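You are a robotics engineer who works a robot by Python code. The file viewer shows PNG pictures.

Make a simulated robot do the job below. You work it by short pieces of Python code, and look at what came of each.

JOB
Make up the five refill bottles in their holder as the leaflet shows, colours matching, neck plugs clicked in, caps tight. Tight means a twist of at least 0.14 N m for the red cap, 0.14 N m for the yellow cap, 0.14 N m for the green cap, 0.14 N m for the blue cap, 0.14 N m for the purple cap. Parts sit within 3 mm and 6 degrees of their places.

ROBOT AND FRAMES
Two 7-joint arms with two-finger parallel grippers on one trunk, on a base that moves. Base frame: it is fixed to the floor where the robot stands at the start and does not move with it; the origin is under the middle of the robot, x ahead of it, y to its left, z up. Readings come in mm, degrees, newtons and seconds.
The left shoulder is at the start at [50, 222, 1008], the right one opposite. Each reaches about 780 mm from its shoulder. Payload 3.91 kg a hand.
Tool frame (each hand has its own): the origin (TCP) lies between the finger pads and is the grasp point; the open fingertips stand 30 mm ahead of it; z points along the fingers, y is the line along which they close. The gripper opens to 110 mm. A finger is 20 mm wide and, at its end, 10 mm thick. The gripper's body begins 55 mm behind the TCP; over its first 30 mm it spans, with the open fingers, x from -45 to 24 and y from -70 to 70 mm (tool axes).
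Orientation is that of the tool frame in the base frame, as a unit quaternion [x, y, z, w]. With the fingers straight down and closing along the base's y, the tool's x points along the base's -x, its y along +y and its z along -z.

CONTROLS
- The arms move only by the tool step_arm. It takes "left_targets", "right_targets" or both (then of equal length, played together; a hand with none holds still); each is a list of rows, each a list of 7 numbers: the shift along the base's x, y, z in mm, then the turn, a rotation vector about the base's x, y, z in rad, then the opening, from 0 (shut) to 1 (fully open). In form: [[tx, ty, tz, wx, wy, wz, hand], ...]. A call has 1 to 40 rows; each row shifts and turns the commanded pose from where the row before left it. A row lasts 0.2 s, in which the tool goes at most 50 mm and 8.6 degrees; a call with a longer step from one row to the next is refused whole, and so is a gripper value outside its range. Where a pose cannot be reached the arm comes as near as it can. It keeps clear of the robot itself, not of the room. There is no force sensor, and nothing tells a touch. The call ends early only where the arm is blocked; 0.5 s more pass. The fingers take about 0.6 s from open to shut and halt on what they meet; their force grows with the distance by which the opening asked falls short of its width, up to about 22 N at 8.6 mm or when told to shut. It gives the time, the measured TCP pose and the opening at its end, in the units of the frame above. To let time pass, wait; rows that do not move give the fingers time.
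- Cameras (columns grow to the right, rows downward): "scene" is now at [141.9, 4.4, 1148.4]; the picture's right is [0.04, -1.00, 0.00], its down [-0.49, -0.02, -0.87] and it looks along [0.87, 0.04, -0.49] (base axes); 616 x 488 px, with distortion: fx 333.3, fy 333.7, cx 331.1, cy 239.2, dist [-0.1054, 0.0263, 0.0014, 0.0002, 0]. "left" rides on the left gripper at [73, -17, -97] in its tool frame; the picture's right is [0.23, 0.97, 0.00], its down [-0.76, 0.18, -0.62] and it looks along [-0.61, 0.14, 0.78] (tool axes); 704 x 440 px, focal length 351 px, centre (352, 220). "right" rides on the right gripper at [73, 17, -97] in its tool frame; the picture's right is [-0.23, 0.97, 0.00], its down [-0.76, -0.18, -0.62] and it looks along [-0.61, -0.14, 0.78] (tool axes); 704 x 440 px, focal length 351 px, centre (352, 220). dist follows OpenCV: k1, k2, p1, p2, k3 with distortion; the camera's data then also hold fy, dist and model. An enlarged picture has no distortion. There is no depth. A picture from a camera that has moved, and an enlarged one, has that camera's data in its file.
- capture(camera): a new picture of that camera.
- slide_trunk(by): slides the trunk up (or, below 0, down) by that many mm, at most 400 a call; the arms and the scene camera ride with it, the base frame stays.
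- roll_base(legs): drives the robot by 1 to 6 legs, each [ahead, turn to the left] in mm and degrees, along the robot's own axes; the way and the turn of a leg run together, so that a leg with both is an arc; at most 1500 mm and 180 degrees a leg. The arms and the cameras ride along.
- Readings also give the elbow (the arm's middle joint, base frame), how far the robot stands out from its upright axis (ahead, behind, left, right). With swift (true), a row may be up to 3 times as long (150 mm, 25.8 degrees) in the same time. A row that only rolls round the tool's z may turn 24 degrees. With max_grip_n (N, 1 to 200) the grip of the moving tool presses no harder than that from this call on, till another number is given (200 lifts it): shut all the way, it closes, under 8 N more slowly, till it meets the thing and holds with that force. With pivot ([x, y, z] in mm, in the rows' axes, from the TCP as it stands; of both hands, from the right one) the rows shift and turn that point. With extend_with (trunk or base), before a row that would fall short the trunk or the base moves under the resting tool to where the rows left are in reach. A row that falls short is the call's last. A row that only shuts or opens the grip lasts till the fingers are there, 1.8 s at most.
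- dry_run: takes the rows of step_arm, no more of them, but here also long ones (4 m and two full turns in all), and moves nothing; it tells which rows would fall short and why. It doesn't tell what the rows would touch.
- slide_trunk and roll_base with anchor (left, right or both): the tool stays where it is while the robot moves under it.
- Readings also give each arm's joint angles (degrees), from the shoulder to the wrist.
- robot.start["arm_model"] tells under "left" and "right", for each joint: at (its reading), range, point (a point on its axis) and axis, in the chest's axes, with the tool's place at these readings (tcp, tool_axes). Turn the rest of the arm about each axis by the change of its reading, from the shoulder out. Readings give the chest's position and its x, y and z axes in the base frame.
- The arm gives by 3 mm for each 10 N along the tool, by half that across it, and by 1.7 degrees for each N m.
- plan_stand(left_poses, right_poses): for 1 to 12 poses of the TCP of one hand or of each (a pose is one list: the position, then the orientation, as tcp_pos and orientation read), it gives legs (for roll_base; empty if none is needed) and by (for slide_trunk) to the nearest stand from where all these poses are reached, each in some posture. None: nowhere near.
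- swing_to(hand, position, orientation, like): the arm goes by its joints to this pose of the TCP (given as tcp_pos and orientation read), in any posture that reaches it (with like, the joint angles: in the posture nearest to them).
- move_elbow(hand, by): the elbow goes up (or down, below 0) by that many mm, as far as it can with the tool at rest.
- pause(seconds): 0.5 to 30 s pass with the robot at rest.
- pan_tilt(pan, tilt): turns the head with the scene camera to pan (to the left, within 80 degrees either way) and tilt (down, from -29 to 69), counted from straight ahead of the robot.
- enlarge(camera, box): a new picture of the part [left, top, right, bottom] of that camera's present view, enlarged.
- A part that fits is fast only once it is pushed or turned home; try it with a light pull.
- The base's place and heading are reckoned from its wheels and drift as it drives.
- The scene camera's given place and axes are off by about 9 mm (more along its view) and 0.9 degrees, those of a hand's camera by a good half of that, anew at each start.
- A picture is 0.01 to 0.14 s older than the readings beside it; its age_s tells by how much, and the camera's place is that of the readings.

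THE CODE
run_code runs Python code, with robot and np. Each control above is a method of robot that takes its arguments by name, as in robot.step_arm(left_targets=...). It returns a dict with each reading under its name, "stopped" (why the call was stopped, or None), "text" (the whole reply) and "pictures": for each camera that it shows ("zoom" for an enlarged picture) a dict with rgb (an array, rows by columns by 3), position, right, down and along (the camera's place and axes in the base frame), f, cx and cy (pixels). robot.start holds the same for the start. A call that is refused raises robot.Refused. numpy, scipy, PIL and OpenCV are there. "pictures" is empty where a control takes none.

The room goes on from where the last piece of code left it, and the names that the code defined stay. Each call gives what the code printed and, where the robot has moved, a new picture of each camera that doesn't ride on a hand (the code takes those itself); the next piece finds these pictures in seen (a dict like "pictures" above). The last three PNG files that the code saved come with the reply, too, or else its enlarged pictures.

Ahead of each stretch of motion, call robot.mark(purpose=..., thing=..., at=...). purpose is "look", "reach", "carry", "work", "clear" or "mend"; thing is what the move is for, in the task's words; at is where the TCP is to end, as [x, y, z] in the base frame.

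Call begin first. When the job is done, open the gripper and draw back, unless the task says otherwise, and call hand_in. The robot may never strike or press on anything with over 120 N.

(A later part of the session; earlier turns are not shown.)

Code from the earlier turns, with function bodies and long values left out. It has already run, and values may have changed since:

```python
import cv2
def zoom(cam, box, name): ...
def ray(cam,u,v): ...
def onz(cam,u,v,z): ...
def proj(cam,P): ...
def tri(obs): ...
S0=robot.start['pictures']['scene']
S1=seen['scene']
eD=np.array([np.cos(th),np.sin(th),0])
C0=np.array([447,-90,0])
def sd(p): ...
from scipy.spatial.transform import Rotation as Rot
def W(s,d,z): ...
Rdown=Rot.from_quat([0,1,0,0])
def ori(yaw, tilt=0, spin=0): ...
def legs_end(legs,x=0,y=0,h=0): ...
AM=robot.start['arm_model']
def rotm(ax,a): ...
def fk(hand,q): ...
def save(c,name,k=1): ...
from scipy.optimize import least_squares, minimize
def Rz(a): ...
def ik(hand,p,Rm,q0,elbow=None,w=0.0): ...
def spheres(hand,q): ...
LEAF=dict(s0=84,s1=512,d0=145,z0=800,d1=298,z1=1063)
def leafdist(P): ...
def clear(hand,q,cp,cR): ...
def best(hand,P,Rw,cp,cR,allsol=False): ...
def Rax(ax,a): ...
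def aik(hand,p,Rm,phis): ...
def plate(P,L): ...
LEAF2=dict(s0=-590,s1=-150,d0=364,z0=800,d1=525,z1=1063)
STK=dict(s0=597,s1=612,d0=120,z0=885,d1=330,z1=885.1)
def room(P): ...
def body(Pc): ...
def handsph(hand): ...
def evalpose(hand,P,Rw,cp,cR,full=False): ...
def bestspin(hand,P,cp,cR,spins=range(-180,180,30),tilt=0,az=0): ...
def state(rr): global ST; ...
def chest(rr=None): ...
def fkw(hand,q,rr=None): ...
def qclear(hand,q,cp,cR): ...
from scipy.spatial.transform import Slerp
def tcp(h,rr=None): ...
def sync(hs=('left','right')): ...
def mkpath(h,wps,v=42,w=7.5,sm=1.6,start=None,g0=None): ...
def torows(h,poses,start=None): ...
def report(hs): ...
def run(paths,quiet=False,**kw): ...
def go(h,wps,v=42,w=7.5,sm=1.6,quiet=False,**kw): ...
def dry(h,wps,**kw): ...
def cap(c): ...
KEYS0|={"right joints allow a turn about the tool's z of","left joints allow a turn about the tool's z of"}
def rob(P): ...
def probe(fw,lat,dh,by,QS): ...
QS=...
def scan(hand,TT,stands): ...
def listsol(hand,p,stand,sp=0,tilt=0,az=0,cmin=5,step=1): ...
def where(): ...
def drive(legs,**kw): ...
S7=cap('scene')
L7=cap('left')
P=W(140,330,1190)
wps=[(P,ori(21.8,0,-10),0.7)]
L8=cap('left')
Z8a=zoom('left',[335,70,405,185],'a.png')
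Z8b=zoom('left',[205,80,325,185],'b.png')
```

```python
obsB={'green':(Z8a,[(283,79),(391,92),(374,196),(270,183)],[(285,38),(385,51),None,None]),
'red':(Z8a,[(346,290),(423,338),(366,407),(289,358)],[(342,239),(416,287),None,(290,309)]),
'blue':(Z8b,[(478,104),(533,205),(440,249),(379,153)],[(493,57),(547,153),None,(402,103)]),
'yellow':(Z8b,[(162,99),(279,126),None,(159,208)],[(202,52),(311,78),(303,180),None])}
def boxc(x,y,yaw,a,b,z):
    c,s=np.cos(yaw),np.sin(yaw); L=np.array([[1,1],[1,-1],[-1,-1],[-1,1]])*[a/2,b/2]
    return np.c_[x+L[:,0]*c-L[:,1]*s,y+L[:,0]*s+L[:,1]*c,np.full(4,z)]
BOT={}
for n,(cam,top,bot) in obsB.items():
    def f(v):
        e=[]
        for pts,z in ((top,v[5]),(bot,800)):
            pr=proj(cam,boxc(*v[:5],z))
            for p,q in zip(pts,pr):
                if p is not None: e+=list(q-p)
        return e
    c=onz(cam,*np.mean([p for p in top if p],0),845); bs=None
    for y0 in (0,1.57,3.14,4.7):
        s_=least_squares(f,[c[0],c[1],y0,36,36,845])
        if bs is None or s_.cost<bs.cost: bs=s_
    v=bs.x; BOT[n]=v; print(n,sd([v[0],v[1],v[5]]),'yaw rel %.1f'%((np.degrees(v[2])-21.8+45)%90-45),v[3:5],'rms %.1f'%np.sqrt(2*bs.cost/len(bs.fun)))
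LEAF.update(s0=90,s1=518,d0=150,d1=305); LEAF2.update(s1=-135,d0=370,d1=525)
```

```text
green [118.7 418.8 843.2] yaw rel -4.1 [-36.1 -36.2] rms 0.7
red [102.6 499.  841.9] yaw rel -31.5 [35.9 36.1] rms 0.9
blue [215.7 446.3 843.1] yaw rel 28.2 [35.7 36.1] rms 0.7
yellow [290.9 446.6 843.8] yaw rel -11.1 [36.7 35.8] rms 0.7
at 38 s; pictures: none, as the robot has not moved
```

```python
Z8d=zoom('scene',[315,265,420,355],'a.png')
def ev(hand,p,stand,sp,tilt=0,az=0,phis=(30,120)):
    s0,d0,hd,cz=stand; cp_=W(s0,d0,cz); cR_=Rz(21.8+hd)
    o=evalpose(hand,W(*p),ori(21.8+az,tilt,sp-az).as_matrix(),cp_,cR_,full=True)
    if o is None: return 'none'
    m=(o['q'][:,5]*BR[hand]>0)&(o['phi']>=phis[0])&(o['phi']<=phis[1])&(o['q'][:,1]<90)
    if not m.any(): return 'none'
    ok=m&(o['c']>10); i=np.argmax(np.where(m,o['c'],-999))
    return '%3d phi %d (%s) q7 %d q4 %d'%(o['c'][i],o['phi'][i],'%d..%d'%(o['phi'][ok].min(),o['phi'][ok].max()) if ok.any() else '-',o['q'][i,6],o['q'][i,3])
BR={'left':1,'right':-1}
for A in [(130,-232,-59,1238),(150,-230,-62,1238)]:
    print(A)
    for n,p,y in [('red',(103,499,860),-31.5),('green',(119,419,860),-4),('blue',(216,446,860),28),('yellow',(291,447,860),-11),('gcap',(272,522,860),0),('h0',(210,82,865),0),('h1',(272,82,865),0),('h3',(397,82,865),0)]:
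        print(' ',n.ljust(7),' | '.join('%d: %s'%(y+k,ev('left',p,A,y+k)) for k in (-90,0,90,180)))
```

```text
(130, -232, -59, 1238)
  red     -121:  52 phi 40 (40..120) q7 83 q4 48 | -31: none | 58:  41 phi 40 (40..120) q7 -96 q4 48 | 148:   8 phi 40 (-) q7 -6 q4 48
  green   -94:  35 phi 60 (60..110) q7 138 q4 78 | -4:  35 phi 60 (60..110) q7 -131 q4 78 | 86:  35 phi 60 (60..110) q7 -41 q4 78 | 176:  35 phi 60 (60..110) q7 48 q4 78
  blue    -62:  36 phi 50 (50..70) q7 167 q4 61 | 28:  42 phi 50 (50..80) q7 -102 q4 61 | 118:  42 phi 50 (50..80) q7 -12 q4 61 | 208:  42 phi 50 (50..80) q7 77 q4 61
  yellow  -101:  36 phi 40 (40..80) q7 125 q4 48 | -11:  36 phi 40 (40..80) q7 -144 q4 48 | 79:  36 phi 40 (40..80) q7 -54 q4 48 | 169:  36 phi 40 (40..80) q7 35 q4 48
  gcap    -90: none | 0: none | 90: none | 180: none
  h0      -90:  59 phi 70 (60..120) q7 -123 q4 135 | 0:  63 phi 70 (60..120) q7 -33 q4 135 | 90:  59 phi 70 (60..120) q7 56 q4 135 | 180:  42 phi 70 (60..120) q7 146 q4 135
  h1      -90:  59 phi 70 (60..120) q7 -124 q4 126 | 0:  81 phi 70 (60..120) q7 -34 q4 126 | 90:  59 phi 70 (60..120) q7 55 q4 126 | 180:  42 phi 60 (60..120) q7 151 q4 126
  h3      -90:  59 phi 60 (50..120) q7 -133 q4 102 | 0:  86 phi 60 (50..120) q7 -43 q4 102 | 90:  59 phi 60 (50..120) q7 46 q4 102 | 180:  42 phi 50 (50..120) q7 137 q4 102
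(150, -230, -62, 1238)
  red     -121:  52 phi 50 (40..110) q7 84 q4 52 | -31: none | 58:  41 phi 50 (40..110) q7 -95 q4 52 | 148:   8 phi 40 (-) q7 -8 q4 52
  green   -94:  30 phi 70 (70..100) q7 136 q4 81 | -4:  30 phi 70 (70..100) q7 -133 q4 81 | 86:  30 phi 70 (70..100) q7 -43 q4 81 | 176:  30 phi 70 (70..100) q7 46 q4 81
  blue    -62:  34 phi 50 (50..80) q7 167 q4 67 | 28:  46 phi 50 (50..80) q7 -102 q4 67 | 118:  46 phi 50 (50..80) q7 -12 q4 67 | 208:  46 phi 50 (50..80) q7 77 q4 67
  yellow  -101:  41 phi 50 (40..80) q7 130 q4 56 | -11:  41 phi 50 (40..80) q7 -139 q4 56 | 79:  41 phi 50 (40..80) q7 -49 q4 56 | 169:  41 phi 50 (40..80) q7 40 q4 56
  gcap    -90: none | 0: none | 90: none | 180: none
  h0      -90:  31 phi 70 (70..120) q7 -123 q4 140 | 0:  31 phi 70 (70..120) q7 -33 q4 140 | 90:  31 phi 70 (70..120) q7 56 q4 140 | 180:  31 phi 70 (70..120) q7 146 q4 140
  h1      -90:  59 phi 70 (60..120) q7 -121 q4 132 | 0:  75 phi 70 (60..120) q7 -31 q4 132 | 90:  59 phi 70 (60..120) q7 58 q4 132 | 180:  42 phi 70 (60..120) q7 148 q4 132
  h3      -90:  59 phi 60 (50..120) q7 -127 q4 109 | 0:  86 phi 60 (50..120) q7 -37 q4 109 | 90:  59 phi 60 (50..120) q7 52 q4 109 | 180:  42 phi 60 (50..120) q7 142 q4 109
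at 38 s; pictures: a.png
```

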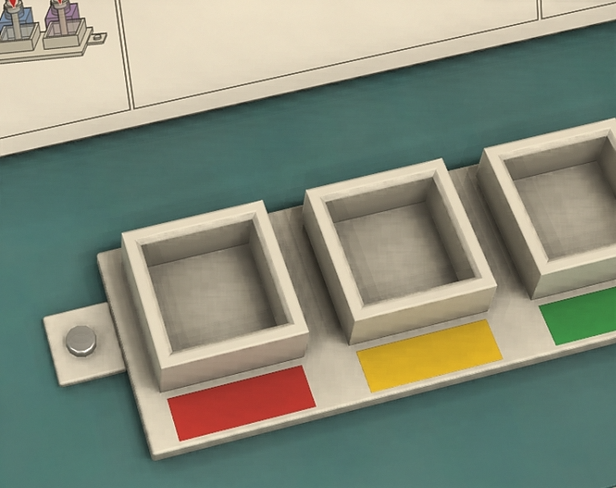

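```python
for a in [(75,0,0,0),(225,-75,0,0),(375,-150,0,0),(0,75,0,0),(150,0,0,0),(150,0,0,-100),(300,-75,0,-100),(75,75,0,-100),(225,0,0,-100),(225,-75,-15,0),(225,-75,15,0),(225,-75,30,0),(225,-75,-30,0)]:
    print(a,probe(*a,QS))
top=[(122,234),(263,201),(309,333),(158,370)]; inn=[(138,247),(249,220),(286,322),(171,351)]
for z in (820,825,830):
    P=np.array([onz(Z8d,*p,z) for p in top]); Q=np.array([onz(Z8d,*p,z-3) for p in inn])
    print(z,np.linalg.norm(P-np.roll(P,1,0),axis=1),np.linalg.norm(Q-np.roll(Q,1,0),axis=1),sd(P.mean(0)),sd(onz(Z8d,161,390,804)),sd(P[3]))
```

```text
(75, 0, 0, 0) (None, array([ 122.1, -239.5, 1230. ]))
(225, -75, 0, 0) (None, array([ 289.4, -227.5, 1230. ]))
(375, -150, 0, 0) (None, array([ 456.6, -215.5, 1230. ]))
(0, 75, 0, 0) (None, array([  19.3, -213.2, 1230. ]))
(150, 0, 0, 0) (None, array([ 186.6, -201.2, 1230. ]))
(150, 0, 0, -100) (None, array([ 186.6, -201.2, 1130. ]))
(300, -75, 0, -100) (None, array([ 353.9, -189.2, 1130. ]))
(75, 75, 0, -100) (None, array([  83.8, -175. , 1130. ]))
(225, 0, 0, -100) (None, array([ 251.1, -163. , 1130. ]))
(225, -75, -15, 0) (([225.0, -74.0], -15, 0.0), array([ 289.4, -227.5, 1230. ]))
(225, -75, 15, 0) (None, array([ 289.4, -227.5, 1230. ]))
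(225, -75, 30, 0) (([225.0, -74.0], 30, 0.0), array([ 289.4, -227.5, 1230. ]))
(225, -75, -30, 0) (([225.0, -74.0], -30, 0.0), array([ 289.4, -227.5, 1230. ]))
820 [47.5 47.8 47.6 48.7] [37.  37.7 37.1 37.6] [209.   67.6 820. ] [185.8  43.9 804. ] [184.4  43.8 820. ]
825 [47.  47.3 47.1 48.2] [36.6 37.3 36.7 37.2] [208.1  65.2 825. ] [185.8  43.9 804. ] [183.7  41.6 825. ]
830 [46.6 46.8 46.7 47.7] [36.3 36.9 36.3 36.9] [207.1  62.9 830. ] [185.8  43.9 804. ] [183.1  39.5 830. ]
at 38 s; pictures: scene
```

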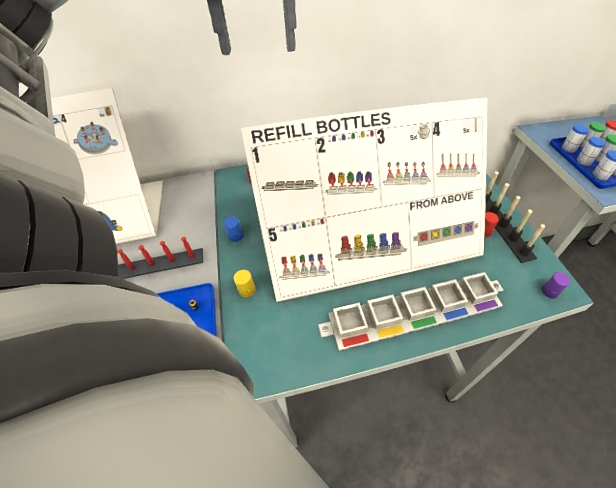

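```python
for by in (0,-100):
  for fw,lat in [(0,0),(150,-75),(300,-150),(450,-225),(75,0),(225,-75),(375,-150),(150,0),(300,-75)]:
    o=[]
    for dh in (-30,-15,0,15,30):
        a,s_=probe(fw,lat,dh,by,QS)
        o.append(' . ' if a is None else (' Y ' if (abs(a[0][0]-fw)<5 and abs(a[0][1]-lat)<5 and a[1]==dh and a[2]==by) else ' ? '))
    print(fw,lat,by,''.join(o),s_)
```

```text
0 0 0  .  .  Y  .  .  [  57.6 -277.7 1230. ]
150 -75 0  Y  Y  Y  Y  Y  [ 224.8 -265.7 1230. ]
300 -150 0  Y  Y  Y  Y  Y  [ 392.1 -253.7 1230. ]
450 -225 0  .  .  .  .  .  [ 559.4 -241.7 1230. ]
75 0 0  .  .  .  .  .  [ 122.1 -239.5 1230. ]
225 -75 0  Y  Y  .  .  Y  [ 289.4 -227.5 1230. ]
375 -150 0  .  .  .  .  .  [ 456.6 -215.5 1230. ]
150 0 0  .  .  .  .  .  [ 186.6 -201.2 1230. ]
300 -75 0  Y  .  .  .  .  [ 353.9 -189.2 1230. ]
0 0 -100  .  .  Y  .  .  [  57.6 -277.7 1130. ]
150 -75 -100  Y  Y  Y  Y  Y  [ 224.8 -265.7 1130. ]
300 -150 -100  Y  Y  Y  Y  Y  [ 392.1 -253.7 1130. ]
450 -225 -100  .  .  .  .  .  [ 559.4 -241.7 1130. ]
75 0 -100  .  .  .  .  .  [ 122.1 -239.5 1130. ]
225 -75 -100  Y  Y  Y  Y  Y  [ 289.4 -227.5 1130. ]
375 -150 -100  .  .  .  .  .  [ 456.6 -215.5 1130. ]
150 0 -100  .  .  .  .  .  [ 186.6 -201.2 1130. ]
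300 -75 -100  Y  .  .  .  Y  [ 353.9 -189.2 1130. ]
at 38 s; pictures: scene
```

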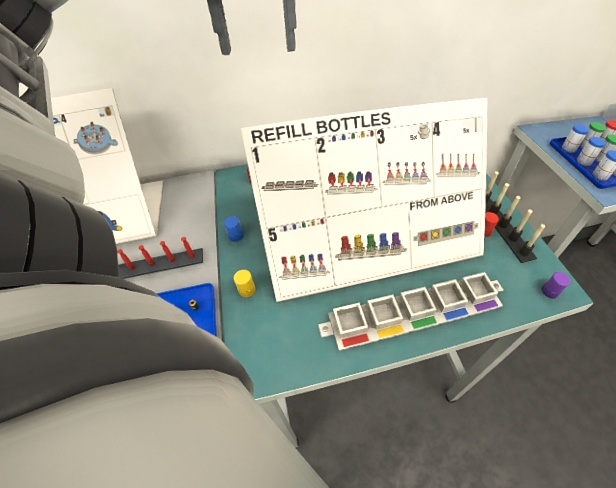

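```python
robot.mark(purpose="reach", thing="red bottle", at=list(W(208,365,1190)))
drive([[80,-1]])
L9=cap('left'); save(L9,'a.png',2); S9=cap('scene')
report(['left'])
```

```text
stopped stopped in leg 1: the robot was blocked (the scanner: something stands in the base's way); the commanded pose is now the measured one {'stopped in leg 1': "the robot was blocked (the scanner: something stands in the base's way); the commanded pose is now the measured one"}
robot s,d 70 -267 rel heading -59.5 chest [  69.8 -270.  1228.9]
left sd [ 154.2  334.3 1191.9] err [0. 0. 0.] 0.0 deg gap 77.2 q [ 120.3   79.1  -96.2   89.3  -84.2  113.7 -119.5] elbow [ -89.8  228.3 1263.5] clr 176
at 40 s; pictures: scene, a.png
```

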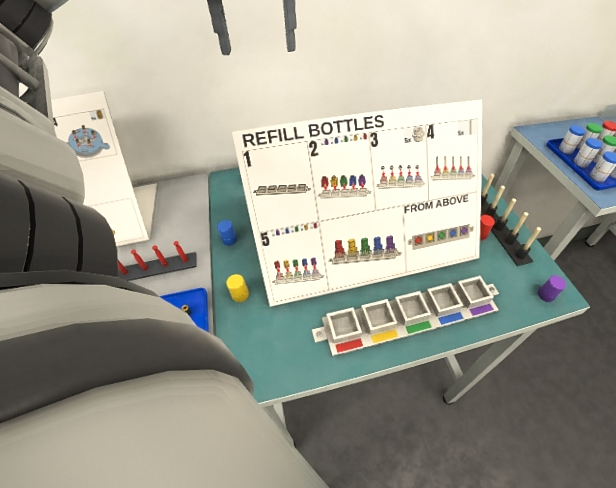

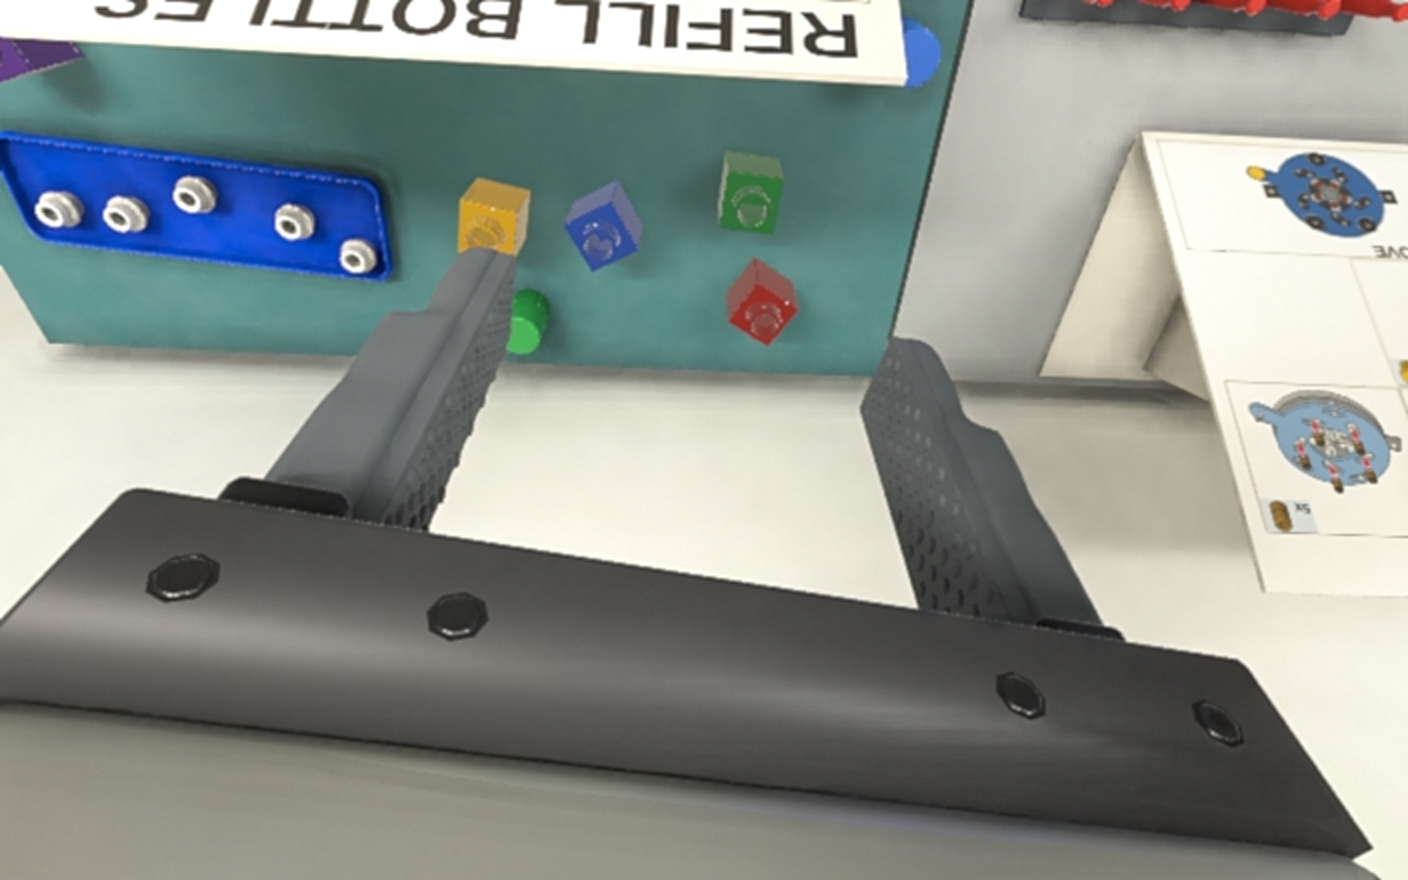

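```python
robot.mark(purpose="reach", thing="red bottle", at=list(W(265,365,1190)))
drive([[0,-12],[88,0],[0,8]])
L9=cap('left'); save(L9,'a.png',2); S9=cap('scene')
report(['left'])
```

```text
stopped stopped in leg 2: the robot was blocked (the scanner: something stands in the base's way); the commanded pose is now the measured one {'stopped in leg 2': "the robot was blocked (the scanner: something stands in the base's way); the commanded pose is now the measured one"}
robot s,d 80 -269 rel heading -71.6 chest [  79.4 -267.8 1229.2]
left sd [ 286.4  307.5 1192.7] err [0. 0. 0.] 0.0 deg gap 77.2 q [ 120.3   79.1  -96.1   89.3  -84.2  113.7 -119.6] elbow [  26.   254.2 1265.1] clr 160
at 43 s; pictures: scene, a.png
```

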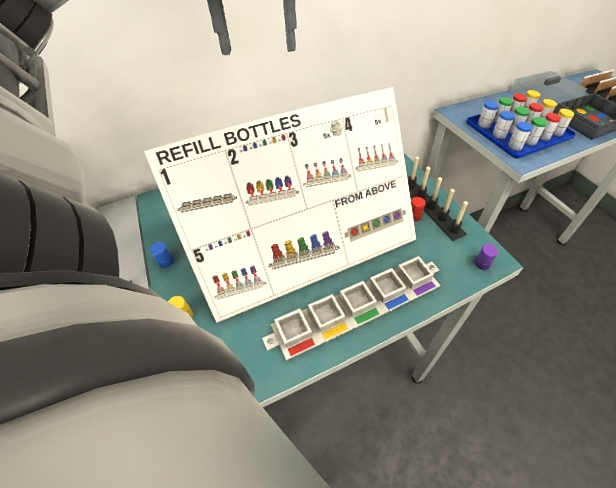

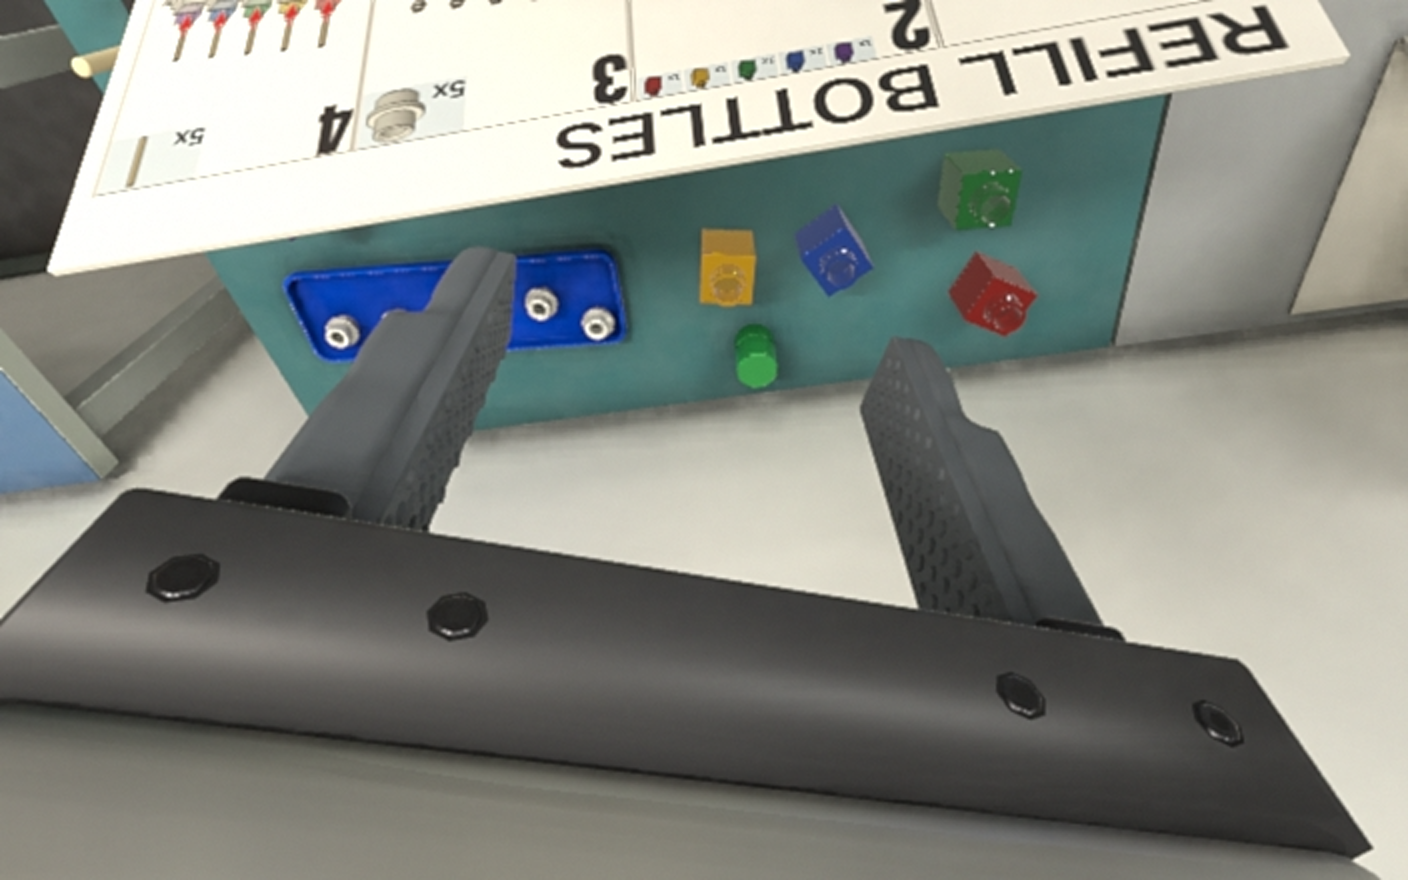

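```python
for A in [(80,-269,-71.6,1229),(80,-269,-71.6,1190),(80,-269,-71.6,1150),(80,-269,-71.6,1110),(160,-250,-72,1229)]:
    print(A)
    for n,p,y in [('red',(103,499,860),58.5),('green',(119,419,860),-4),('blue',(216,446,860),28),('yellow',(291,447,860),-11),('gcap',(272,522,860),0),('h0',(210,78,865),0),('h1',(272,78,865),0),('h3',(397,78,865),0)]:
        print(' ',n.ljust(7),' | '.join('%d: %s'%(y+k,ev('left',p,A,y+k)) for k in (0,90)))
```

```text
(80, -269, -71.6, 1229)
  red     58:  36 phi 30 (30..90) q7 -106 q4 33 | 148:   8 phi 30 (-) q7 -16 q4 33
  green   -4:  23 phi 70 (70..90) q7 -136 q4 71 | 86:  23 phi 70 (70..90) q7 -46 q4 71
  blue    28:  27 phi 50 (40..70) q7 -109 q4 52 | 118:  27 phi 50 (40..70) q7 -19 q4 52
  yellow  -11:  15 phi 40 (40..50) q7 -152 q4 34 | 79:  15 phi 40 (40..50) q7 -62 q4 34
  gcap    0: none | 90: none
  h0      0:  71 phi 70 (70..120) q7 -41 q4 135 | 90:  62 phi 70 (70..120) q7 48 q4 135
  h1      0:  90 phi 70 (60..120) q7 -40 q4 126 | 90:  62 phi 70 (60..120) q7 49 q4 126
  h3      0:  90 phi 60 (50..120) q7 -48 q4 101 | 90:  62 phi 60 (50..120) q7 41 q4 101
(80, -269, -71.6, 1190)
  red     58:  34 phi 50 (50..100) q7 -98 q4 41 | 148:   8 phi 50 (-) q7 -8 q4 41
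  green   -4:  18 phi 80 (80..100) q7 -135 q4 76 | 86:  18 phi 80 (80..100) q7 -45 q4 76
  blue    28:  16 phi 60 (50..60) q7 -105 q4 57 | 118:  16 phi 60 (50..60) q7 -15 q4 57
  yellow  -11:  15 phi 40 (40..50) q7 -149 q4 42 | 79:  15 phi 40 (40..50) q7 -59 q4 42
  gcap    0: none | 90: none
  h0      0:  29 phi 80 (70..120) q7 -47 q4 140 | 90:  29 phi 80 (70..120) q7 42 q4 140
  h1      0:  83 phi 70 (70..120) q7 -41 q4 130 | 90:  62 phi 70 (70..120) q7 48 q4 130
  h3      0:  90 phi 60 (50..120) q7 -49 q4 105 | 90:  62 phi 60 (50..120) q7 40 q4 105
(80, -269, -71.6, 1150)
  red     58:  27 phi 70 (70..120) q7 -92 q4 47 | 148:   8 phi 70 (-) q7 -2 q4 47
  green   -4:  31 phi 30 (30..120) q7 -148 q4 79 | 86:  31 phi 30 (30..120) q7 -58 q4 79
  blue    28:   9 phi 60 (-) q7 -104 q4 61 | 118:   9 phi 60 (-) q7 -14 q4 61
  yellow  -11:   8 phi 50 (-) q7 -145 q4 47 | 79:   8 phi 50 (-) q7 -55 q4 47
  gcap    0: none | 90: none
  h0      0: none | 90: none
  h1      0:  63 phi 70 (70..120) q7 -43 q4 134 | 90:  62 phi 70 (70..120) q7 46 q4 134
  h3      0:  90 phi 60 (50..90) q7 -51 q4 109 | 90:  62 phi 60 (50..90) q7 38 q4 109
(80, -269, -71.6, 1110)
  red     58:  25 phi 80 (80..120) q7 -90 q4 50 | 148:   8 phi 80 (-) q7 0 q4 50
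  green   -4:  16 phi 110 (100..120) q7 -137 q4 81 | 86:  16 phi 110 (100..120) q7 -47 q4 81
  blue    28: -12 phi 70 (-) q7 -102 q4 64 | 118: -12 phi 70 (-) q7 -12 q4 64
  yellow  -11:  -8 phi 60 (-) q7 -141 q4 51 | 79:  -8 phi 60 (-) q7 -51 q4 51
  gcap    0: none | 90: none
  h0      0: none | 90: none
  h1      0:  28 phi 80 (70..90) q7 -46 q4 136 | 90:  28 phi 80 (70..90) q7 43 q4 136
  h3      0:  90 phi 60 (60..80) q7 -52 q4 111 | 90:  62 phi 60 (60..80) q7 37 q4 111
(160, -250, -72, 1229)
  red     58:  41 phi 40 (40..90) q7 -106 q4 46 | 148:   8 phi 40 (-) q7 -16 q4 46
  green   -4:  10 phi 80 (80..80) q7 -142 q4 78 | 86:  10 phi 80 (80..80) q7 -52 q4 78
  blue    28:  29 phi 60 (60..70) q7 -106 q4 67 | 118:  29 phi 60 (60..70) q7 -16 q4 67
  yellow  -11:  38 phi 50 (50..70) q7 -143 q4 60 | 79:  38 phi 50 (50..70) q7 -53 q4 60
  gcap    0: none | 90: none
  h0      0: none | 90: none
  h1      0:  37 phi 70 (70..120) q7 -36 q4 139 | 90:  37 phi 70 (70..120) q7 53 q4 139
  h3      0:  88 phi 70 (60..120) q7 -37 q4 120 | 90:  62 phi 60 (60..120) q7 55 q4 120
at 43 s; pictures: none, as the robot has not moved
```

```python
def draw_sph(cam,S,k=2,img=None):
    im=cv2.resize(cam['rgb'],None,fx=k,fy=k,interpolation=cv2.INTER_CUBIC) if img is None else img
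    o=np.array(cam['position'])
    for c in S:
        v=c[:3]-o; D=np.linalg.norm(v); v/=D
        if D<c[3]*1.05: continue
        a=np.cross(v,[0,0,1]); a/=np.linalg.norm(a); b=np.cross(v,a); an=np.arcsin(c[3]/D); t=np.linspace(0,2*np.pi,40)
        Pq=o+100*(np.cos(an)*v+np.sin(an)*(np.cos(t)[:,None]*a+np.sin(t)[:,None]*b))
        if ((Pq-o)@np.array(cam['along'])).min()<45: continue
        cv2.polylines(im,[np.int32(proj(cam,Pq)*k)],True,(255,0,255),1)
    return im
def sphw(hand,q,cp,cR):
    S=spheres(hand,q); S[:,:3]=S[:,:3]@cR.T+cp; return S
S=sphw('right',robot.start['right_joint angles'],np.array([0,-0.4,1008.8]),np.eye(3))
save(draw_sph(S1,S),'a.png')
S=sphw('left',robot.start['left_joint angles'],np.array([0,-0.4,1008.8]),np.eye(3))
save(draw_sph(S0,S),'b.png')
```

```text
at 43 s; pictures: a.png, b.png
```

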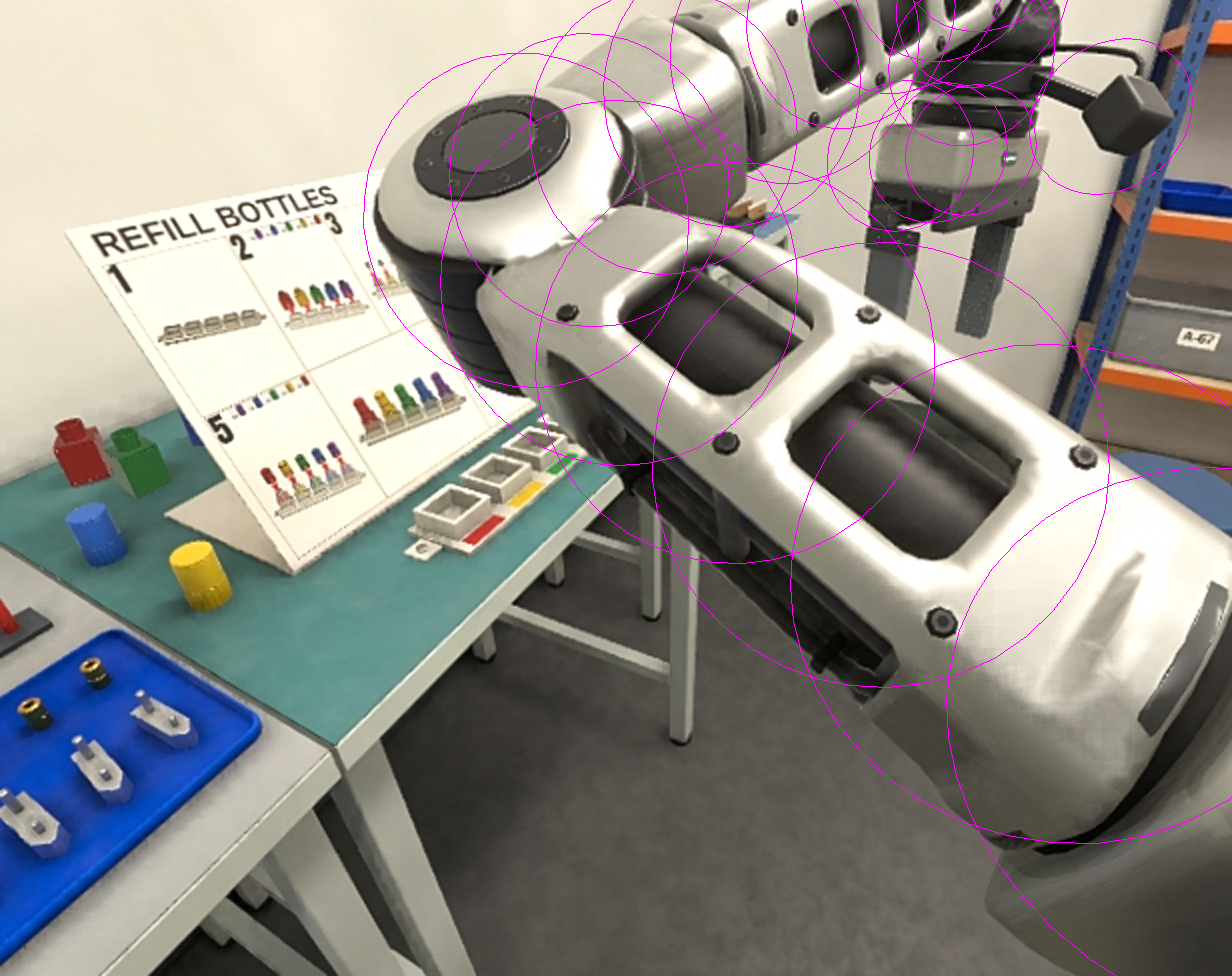

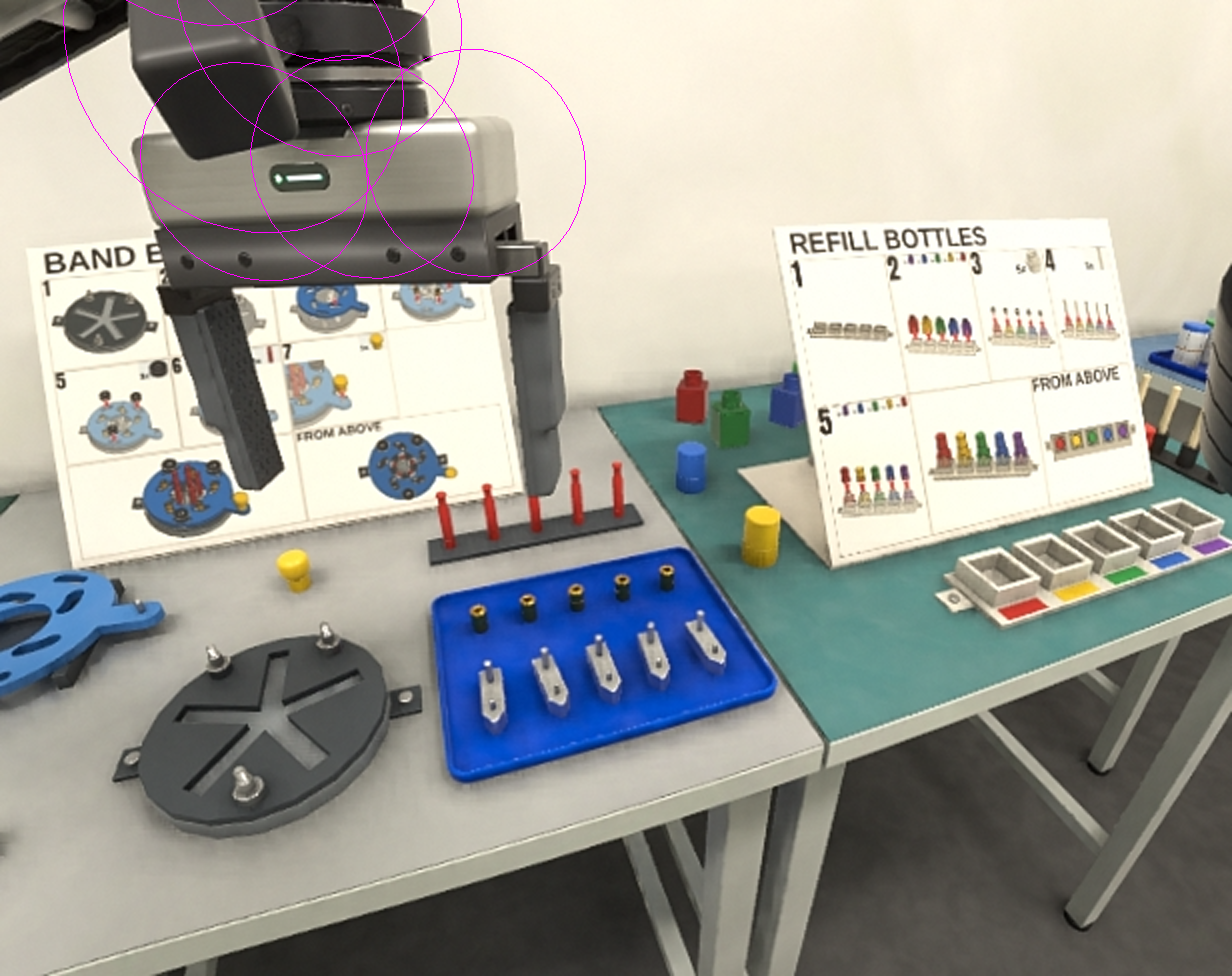

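```python
CAMN={'left':dict(t=np.array([73,-17,-97.])),'right':dict(t=np.array([73,17,-97.]))}
def toolcam(c,h,rr):
    p,R=tcp(h,rr); Rm=R.as_matrix()
    return Rm.T@(np.array(c['position'])-p), Rm.T@np.stack([c['right'],c['down'],c['along']],1)
np.set_printoptions(precision=4)
print(toolcam(L9,'left',ST)); print(toolcam(cap('right'),'right',ST)); print(ST['left_orientation'],L9['right'],L9['position'])
np.set_printoptions(precision=1)
Zt1=zoom('left',[190,105,310,185],'a.png'); Zt2=zoom('left',[400,155,520,235],'b.png')
p,R=tcp('left'); g=ST['left_finger_gap']/2
for Z_,sg,nm in ((Zt1,-1,'a.png'),(Zt2,1,'b.png')):
    im=Z_['rgb'].copy()
    pts=[p+R.apply([x,sg*y,z]) for x,y,z in [(10,g,0),(10,g,30),(-10,g,30),(-10,g,0),(-10,g,30),(-10,g+10,30),(10,g+10,30),(10,g,30),(10,g+10,30),(10,g+10,0)]]
    cv2.polylines(im,[np.int32(proj(Z_,pts))],False,(255,0,255),1); save(im,nm)
```

```text
(array([ 73.9623, -16.9914, -97.8521]), array([[ 0.2268, -0.7619, -0.6067],
       [ 0.9739,  0.1779,  0.1407],
       [ 0.0008, -0.6227,  0.7824]]))
(array([ 72.1422,  17.6439, -97.093 ]), array([[-0.2273, -0.7607, -0.608 ],
       [ 0.9738, -0.1767, -0.1429],
       [ 0.0014, -0.6246,  0.7809]]))
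[0.004, 1.0, 0.0, -0.001] [-0.219   0.9757 -0.0004] [ 765.  -258.1 1290.7]
at 43 s; pictures: a.png, b.png
```

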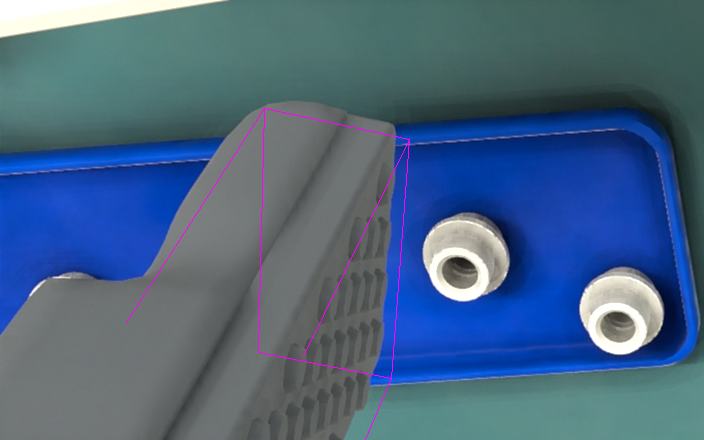

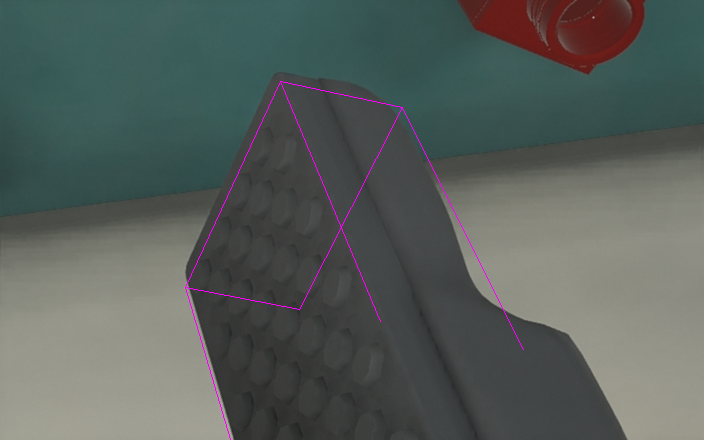

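```python
def phi_of(h,rr=None):
    rr=rr or ST; p,Rm,pts,_=fk(h,rr[h+'_joint angles']); sh=pts[1]; ax=pts[5]-sh; ax/=np.linalg.norm(ax)
    up=np.array([0,0,1.])-ax*ax[2]; up/=np.linalg.norm(up); side=np.cross(up,ax)*(1 if h=='left' else -1); e=pts[3]-sh
    return np.degrees(np.arctan2(e@side,e@up))
def spheres(hand,q):
    pp,RR,pts,axs=fk(hand,q); S=[]
    for t in np.linspace(0,1,9): S.append((*(pts[1]*(1-t)+pts[3]*t),52 if t<0.9 else 60))
    for t in np.linspace(0.1,1,13): S.append((*(pts[3]*(1-t)+pts[5]*t),50 if t<0.35 else (39 if t<0.9 else 43)))
    for z in (-160,-130): S.append((*(pp+RR@[0,0,z]),40))
    sg=-1 if hand=='left' else 1
    for y in (-38,0,38): S.append((*(pp+RR@[-10,y,-82]),38))
    S.append((*(pp+RR@[82,sg*19,-108]),31))
    S.append((*(pp+RR@[0,0,10]),25))
    return np.array(S)
def room(P):
    return np.minimum.reduce([plate(P,LEAF),plate(P,LEAF2),plate(P,STK),620-(P-C0)@eD,P[...,2]-700])
def phitab(h,pts,phis=(30,40,50,60,70,80,90,100,110,120,140)):
    cp,cR=chest(); print(' '*26,list(phis))
    for (s,d,z,sp,*tl) in pts:
        Rw=(ori(21.8,0,sp) if not tl else tilted(sp,*tl)).as_matrix(); row=[]; q7=None
        for ph in phis:
            o=aik(h,cR.T@(W(s,d,z)-cp),cR.T@Rw,[ph])
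            m=None if o is None else np.where((o['q'][:,5]*BR[h]>0)&(o['q'][:,1]<90))[0]
            if m is None or len(m)==0: row.append('  -'); continue
            row.append('%3d'%qclear(h,o['q'][m[0]],cp,cR)); q7=o['q'][m[0]]
        print(str((s,d,z,sp,*tl)).ljust(26),' '.join(row),None if q7 is None else np.round(q7))
def tilted(sp,tilt,az):
    return Rot.from_euler('z',21.8+az,degrees=True)*Rot.from_euler('y',-tilt,degrees=True)*Rot.from_euler('z',sp-az,degrees=True)*Rdown
_rep=report
def report(hs):
    _rep(hs); print('   phi',[round(phi_of(h)) for h in hs],'chest',sd(ST['chest position']),'t',ST['time_s'])
phitab('left',[(200,400,1150,25),(120,470,1080,58),(103,499,970,58),(103,499,860,58),(119,419,860,-4),(216,446,860,28),(291,447,860,-11),(215,250,1150,80),(212,150,1010,90),(210,78,920,90),(210,78,865,90)])
Z9a=zoom('left',[465,65,585,175],'a.png'); Z9b=zoom('left',[335,95,455,200],'b.png')
```

```text
[30, 40, 50, 60, 70, 80, 90, 100, 110, 120, 140]
(200, 400, 1150, 25)         -   -   -   -   -   -   -   -  97   -   - [ 13.  88.  11.  79. -96. 113. -96.]
(120, 470, 1080, 58)        74   -   -   -   -   -   -   -  74  74   - [ -10.   79.   39.   64. -114.  110.  -85.]
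(103, 499, 970, 58)          -   -   -   -   -  45  45  45  45  45  32 [  12.   64.   32.   51. -139.  102. -100.]
(103, 499, 860, 58)         42  40  37  33  29  24  19  13   7   0 -14 [  17.   57.   24.   35. -142.   85. -106.]
(119, 419, 860, -4)          -   -   -   -  29  24  19  14   9   4  -4 [  -5.   45.   40.   72. -143.   98. -154.]
(216, 446, 860, 28)          -  44  40  32  21   9  -3 -15 -26 -33 -38 [  19.   50.   15.   52. -143.   92. -117.]
(291, 447, 860, -11)         -  29  25  18  11   4  -3 -11 -18 -24 -29 [  41.   47.   -5.   35. -142.   86. -154.]
(215, 250, 1150, 80)         -   -   -   -   -   -   -   -   -   -   - None
(212, 150, 1010, 90)         -   -   -   -   -   -   -  76  76   -   - [ -25.   67.   28.  138. -103.  106.   17.]
(210, 78, 920, 90)           -   -   -   -   -  92  92  92  92  92   - [ -19.   52.   -0.  142. -130.  105.   21.]
(210, 78, 865, 90)           -   -   -   -  64  65  65  64  64  64  64 [ -23.   30.    3.  135. -150.  107.    1.]
at 43 s; pictures: a.png, b.png
```

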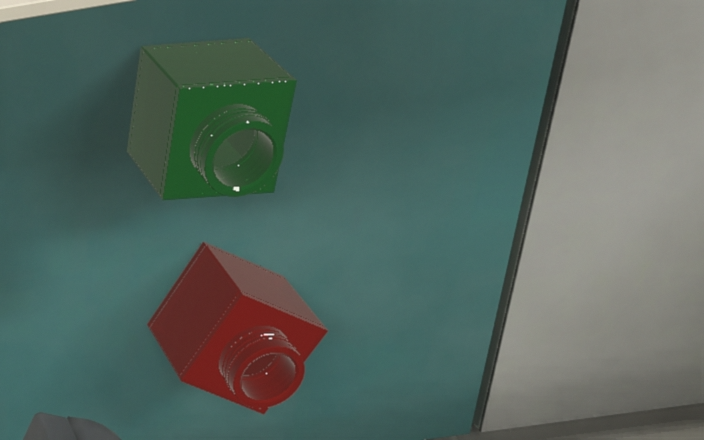

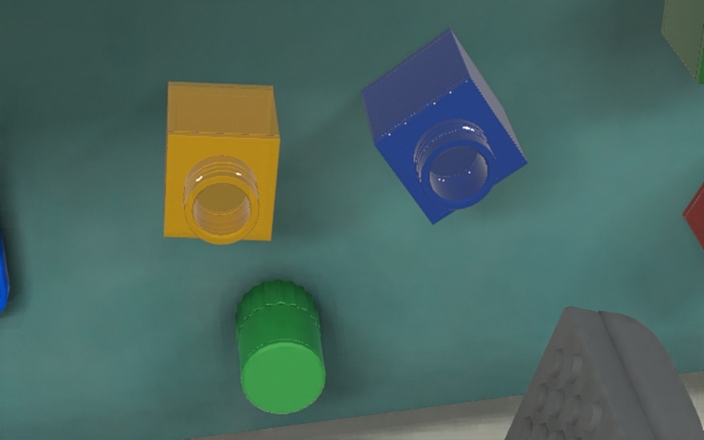

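```python
def simstep(hand,q,p,Rm,Wt=None):
    lo=np.array(AM[hand]['range'])[:,0]+0.5; hi=np.array(AM[hand]['range'])[:,1]-0.5
    Wt=np.ones(7) if Wt is None else Wt
    for it in range(25):
        pp,RR,pts,axs=fk(hand,q)
        e=np.r_[p-pp,200*Rot.from_matrix(Rm@RR.T).as_rotvec()]
        if np.linalg.norm(e)<0.1: break
        J=np.vstack([np.cross(axs,pp-pts).T,200*axs.T])*Wt
        free=np.ones(7,bool)
        for k in range(3):
            Jf=J*free; dq=np.degrees(Wt*(Jf.T@np.linalg.solve(Jf@Jf.T+30*np.eye(6),e)))
            bad=((q<=lo)&(dq<0))|((q>=hi)&(dq>0))
            if not bad.any(): break
            free&=~bad
        m=np.abs(dq).max()
        if m>4: dq*=4/m
        q=np.clip(q+dq,lo,hi)
    return q,np.linalg.norm(e)
def simline(hand,q0,q1,Wt=None):
    p0,R0,_,_=fk(hand,q0); p1,R1,_,_=fk(hand,q1); sl=Slerp([0,1],Rot.from_matrix([R0,R1])); q=np.array(q0,float)
    for t in np.linspace(0,1,30): q,e=simstep(hand,q,p0+(p1-p0)*t,sl(t).as_matrix(),Wt)
    return q
M=[('right',[104.8,-7.7,64.1,100.6,68.9,113.5,79.3],[111.4,-23.4,106.2,120.8,76.3,74.3,-7.3]),('left',[112.8,32.4,-74.4,96.8,-65.5,114,-107.5],[120.3,79.1,-96.2,89.3,-84.2,113.7,-119.6])]
for h,a,b in M: print(simline(h,a,b),b)
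def simpath(h,poses,q=None,show=3,cpR=None):
    cp,cR=cpR or chest(); q=np.array(ST[h+'_joint angles'],float) if q is None else q; mn=1e9
    for i,(p,R,g) in enumerate(poses):
        q,e=simstep(h,q,cR.T@(p-cp),cR.T@R.as_matrix()); c=qclear(h,q,cp,cR); mn=min(mn,c)
        if show and (i%show==show-1 or i==len(poses)-1 or e>1): print(np.round(sd(p)),np.round(q),'e %.1f clr %.0f phi %.0f'%(e,c,phi_of(h,{h+'_joint angles':q})))
    print('min clr %.0f'%mn); return q
wps=[(W(130,470,1130),ori(21.8,0,45),0.53),(W(103,499,960),ori(21.8,0,58.5),0.53),(W(103,499,860),None,None)]
simpath('left',mkpath('left',wps),show=2); print(dry('left',wps))
```

```text
[ 75.  -22.5  70.8 120.8  95.3 108.6  -9.8] [111.4, -23.4, 106.2, 120.8, 76.3, 74.3, -7.3]
[ 118.    79.1  -93.5   89.3  -84.6  114.1 -119.6] [120.3, 79.1, -96.2, 89.3, -84.2, 113.7, -119.6]
[ 267.  327. 1185.] [ 120.   82.  -96.   88.  -86.  114. -116.] e 0.0 clr 89 phi 105
[ 234.  362. 1172.] [ 121.   87.  -97.   85.  -90.  114. -110.] e 0.0 clr 89 phi 107
[ 201.  396. 1158.] [ 120.   90.  -97.   79.  -94.  113. -105.] e 0.0 clr 100 phi 109
[ 168.  431. 1145.] [ 120.   92.  -97.   72.  -98.  111. -101.] e 0.0 clr 120 phi 109
[ 136.  464. 1128.] [ 119.   92.  -98.   64. -101.  108.  -96.] e 0.0 clr 85 phi 109
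[ 119.  481. 1063.] [ 114.   94. -106.   60.  -96.   96.  -92.] e 0.0 clr 65 phi 98
[107. 495. 985.] [ 106.   92. -118.   54.  -83.   80.  -91.] e 0.0 clr 50 phi 80
[103. 499. 906.] [  90.   83. -131.   44.  -58.   63.  -97.] e 0.0 clr 45 phi 52
[103. 499. 860.] [  73.   76. -131.   35.  -40.   58. -105.] e 0.1 clr 42 phi 35
min clr 42
every row is in reach
at 43 s; pictures: scene
```

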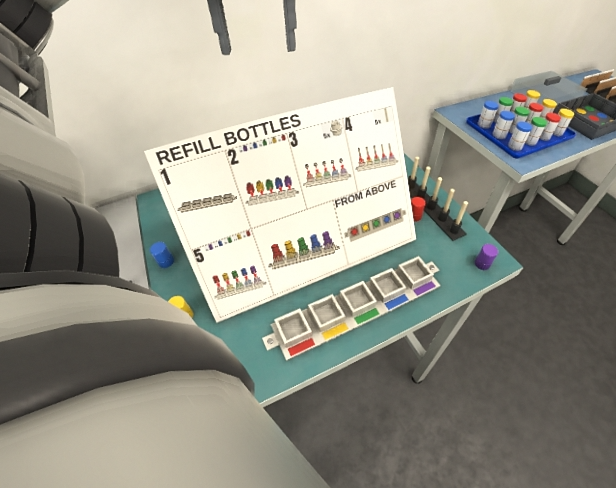

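```python
LOG=[]
_run=run
def run(paths,quiet=False,**kw):
    pre={h:(list(ST[h+'_joint angles']),chest(),list(P)) for h,P in paths.items()}
    ok=_run(paths,quiet=quiet,**kw)
    for h in paths: LOG.append((h,*pre[h],list(ST[h+'_joint angles']),chest()))
    return ok
VIEWS={}
def tag(c,h):
    c['hand']=h; c['tool']=tcp(h); return c
def zoomh(h,box,name):
    return tag(zoom(h,box,name),h)
def zoomat(h,P,half,name):
    c=cap(h); u,v=proj(c,P)[0]; H,Wd=c['rgb'].shape[:2]; hw=half*Wd/H
    u=np.clip(u,hw,Wd-hw); v=np.clip(v,half,H-half)
    z=zoom(h,[int(u-hw),int(v-half),int(u+hw),int(v+half)],name)
    return tag(z,h) if h!='scene' else z
for z_ in (Z9a,Z9b): tag(z_,'left')
P=W(103,499,950)
robot.mark(purpose="reach", thing="red bottle", at=list(P))
go('left',[(W(130,470,1130),ori(21.8,0,45),0.53),(P,ori(21.8,0,58.5),0.53)])
L10=tag(cap('left'),'left'); save(L10,'a.png')
Z10=zoomat('left',W(103,499,835),55,'b.png')
```

```text
left sd [101.5 500.  949.1] err [ 0.3  1.7 -0.9] 0.2 deg gap 58.3 q [  90.9   88.9 -114.7   48.7  -73.6   72.1  -92.7] elbow [ -14.7  249.  1221. ] clr 44
   phi [68] chest [  79.6 -267.7 1229.2] t 46.7
at 47 s; pictures: scene, a.png, b.png
```

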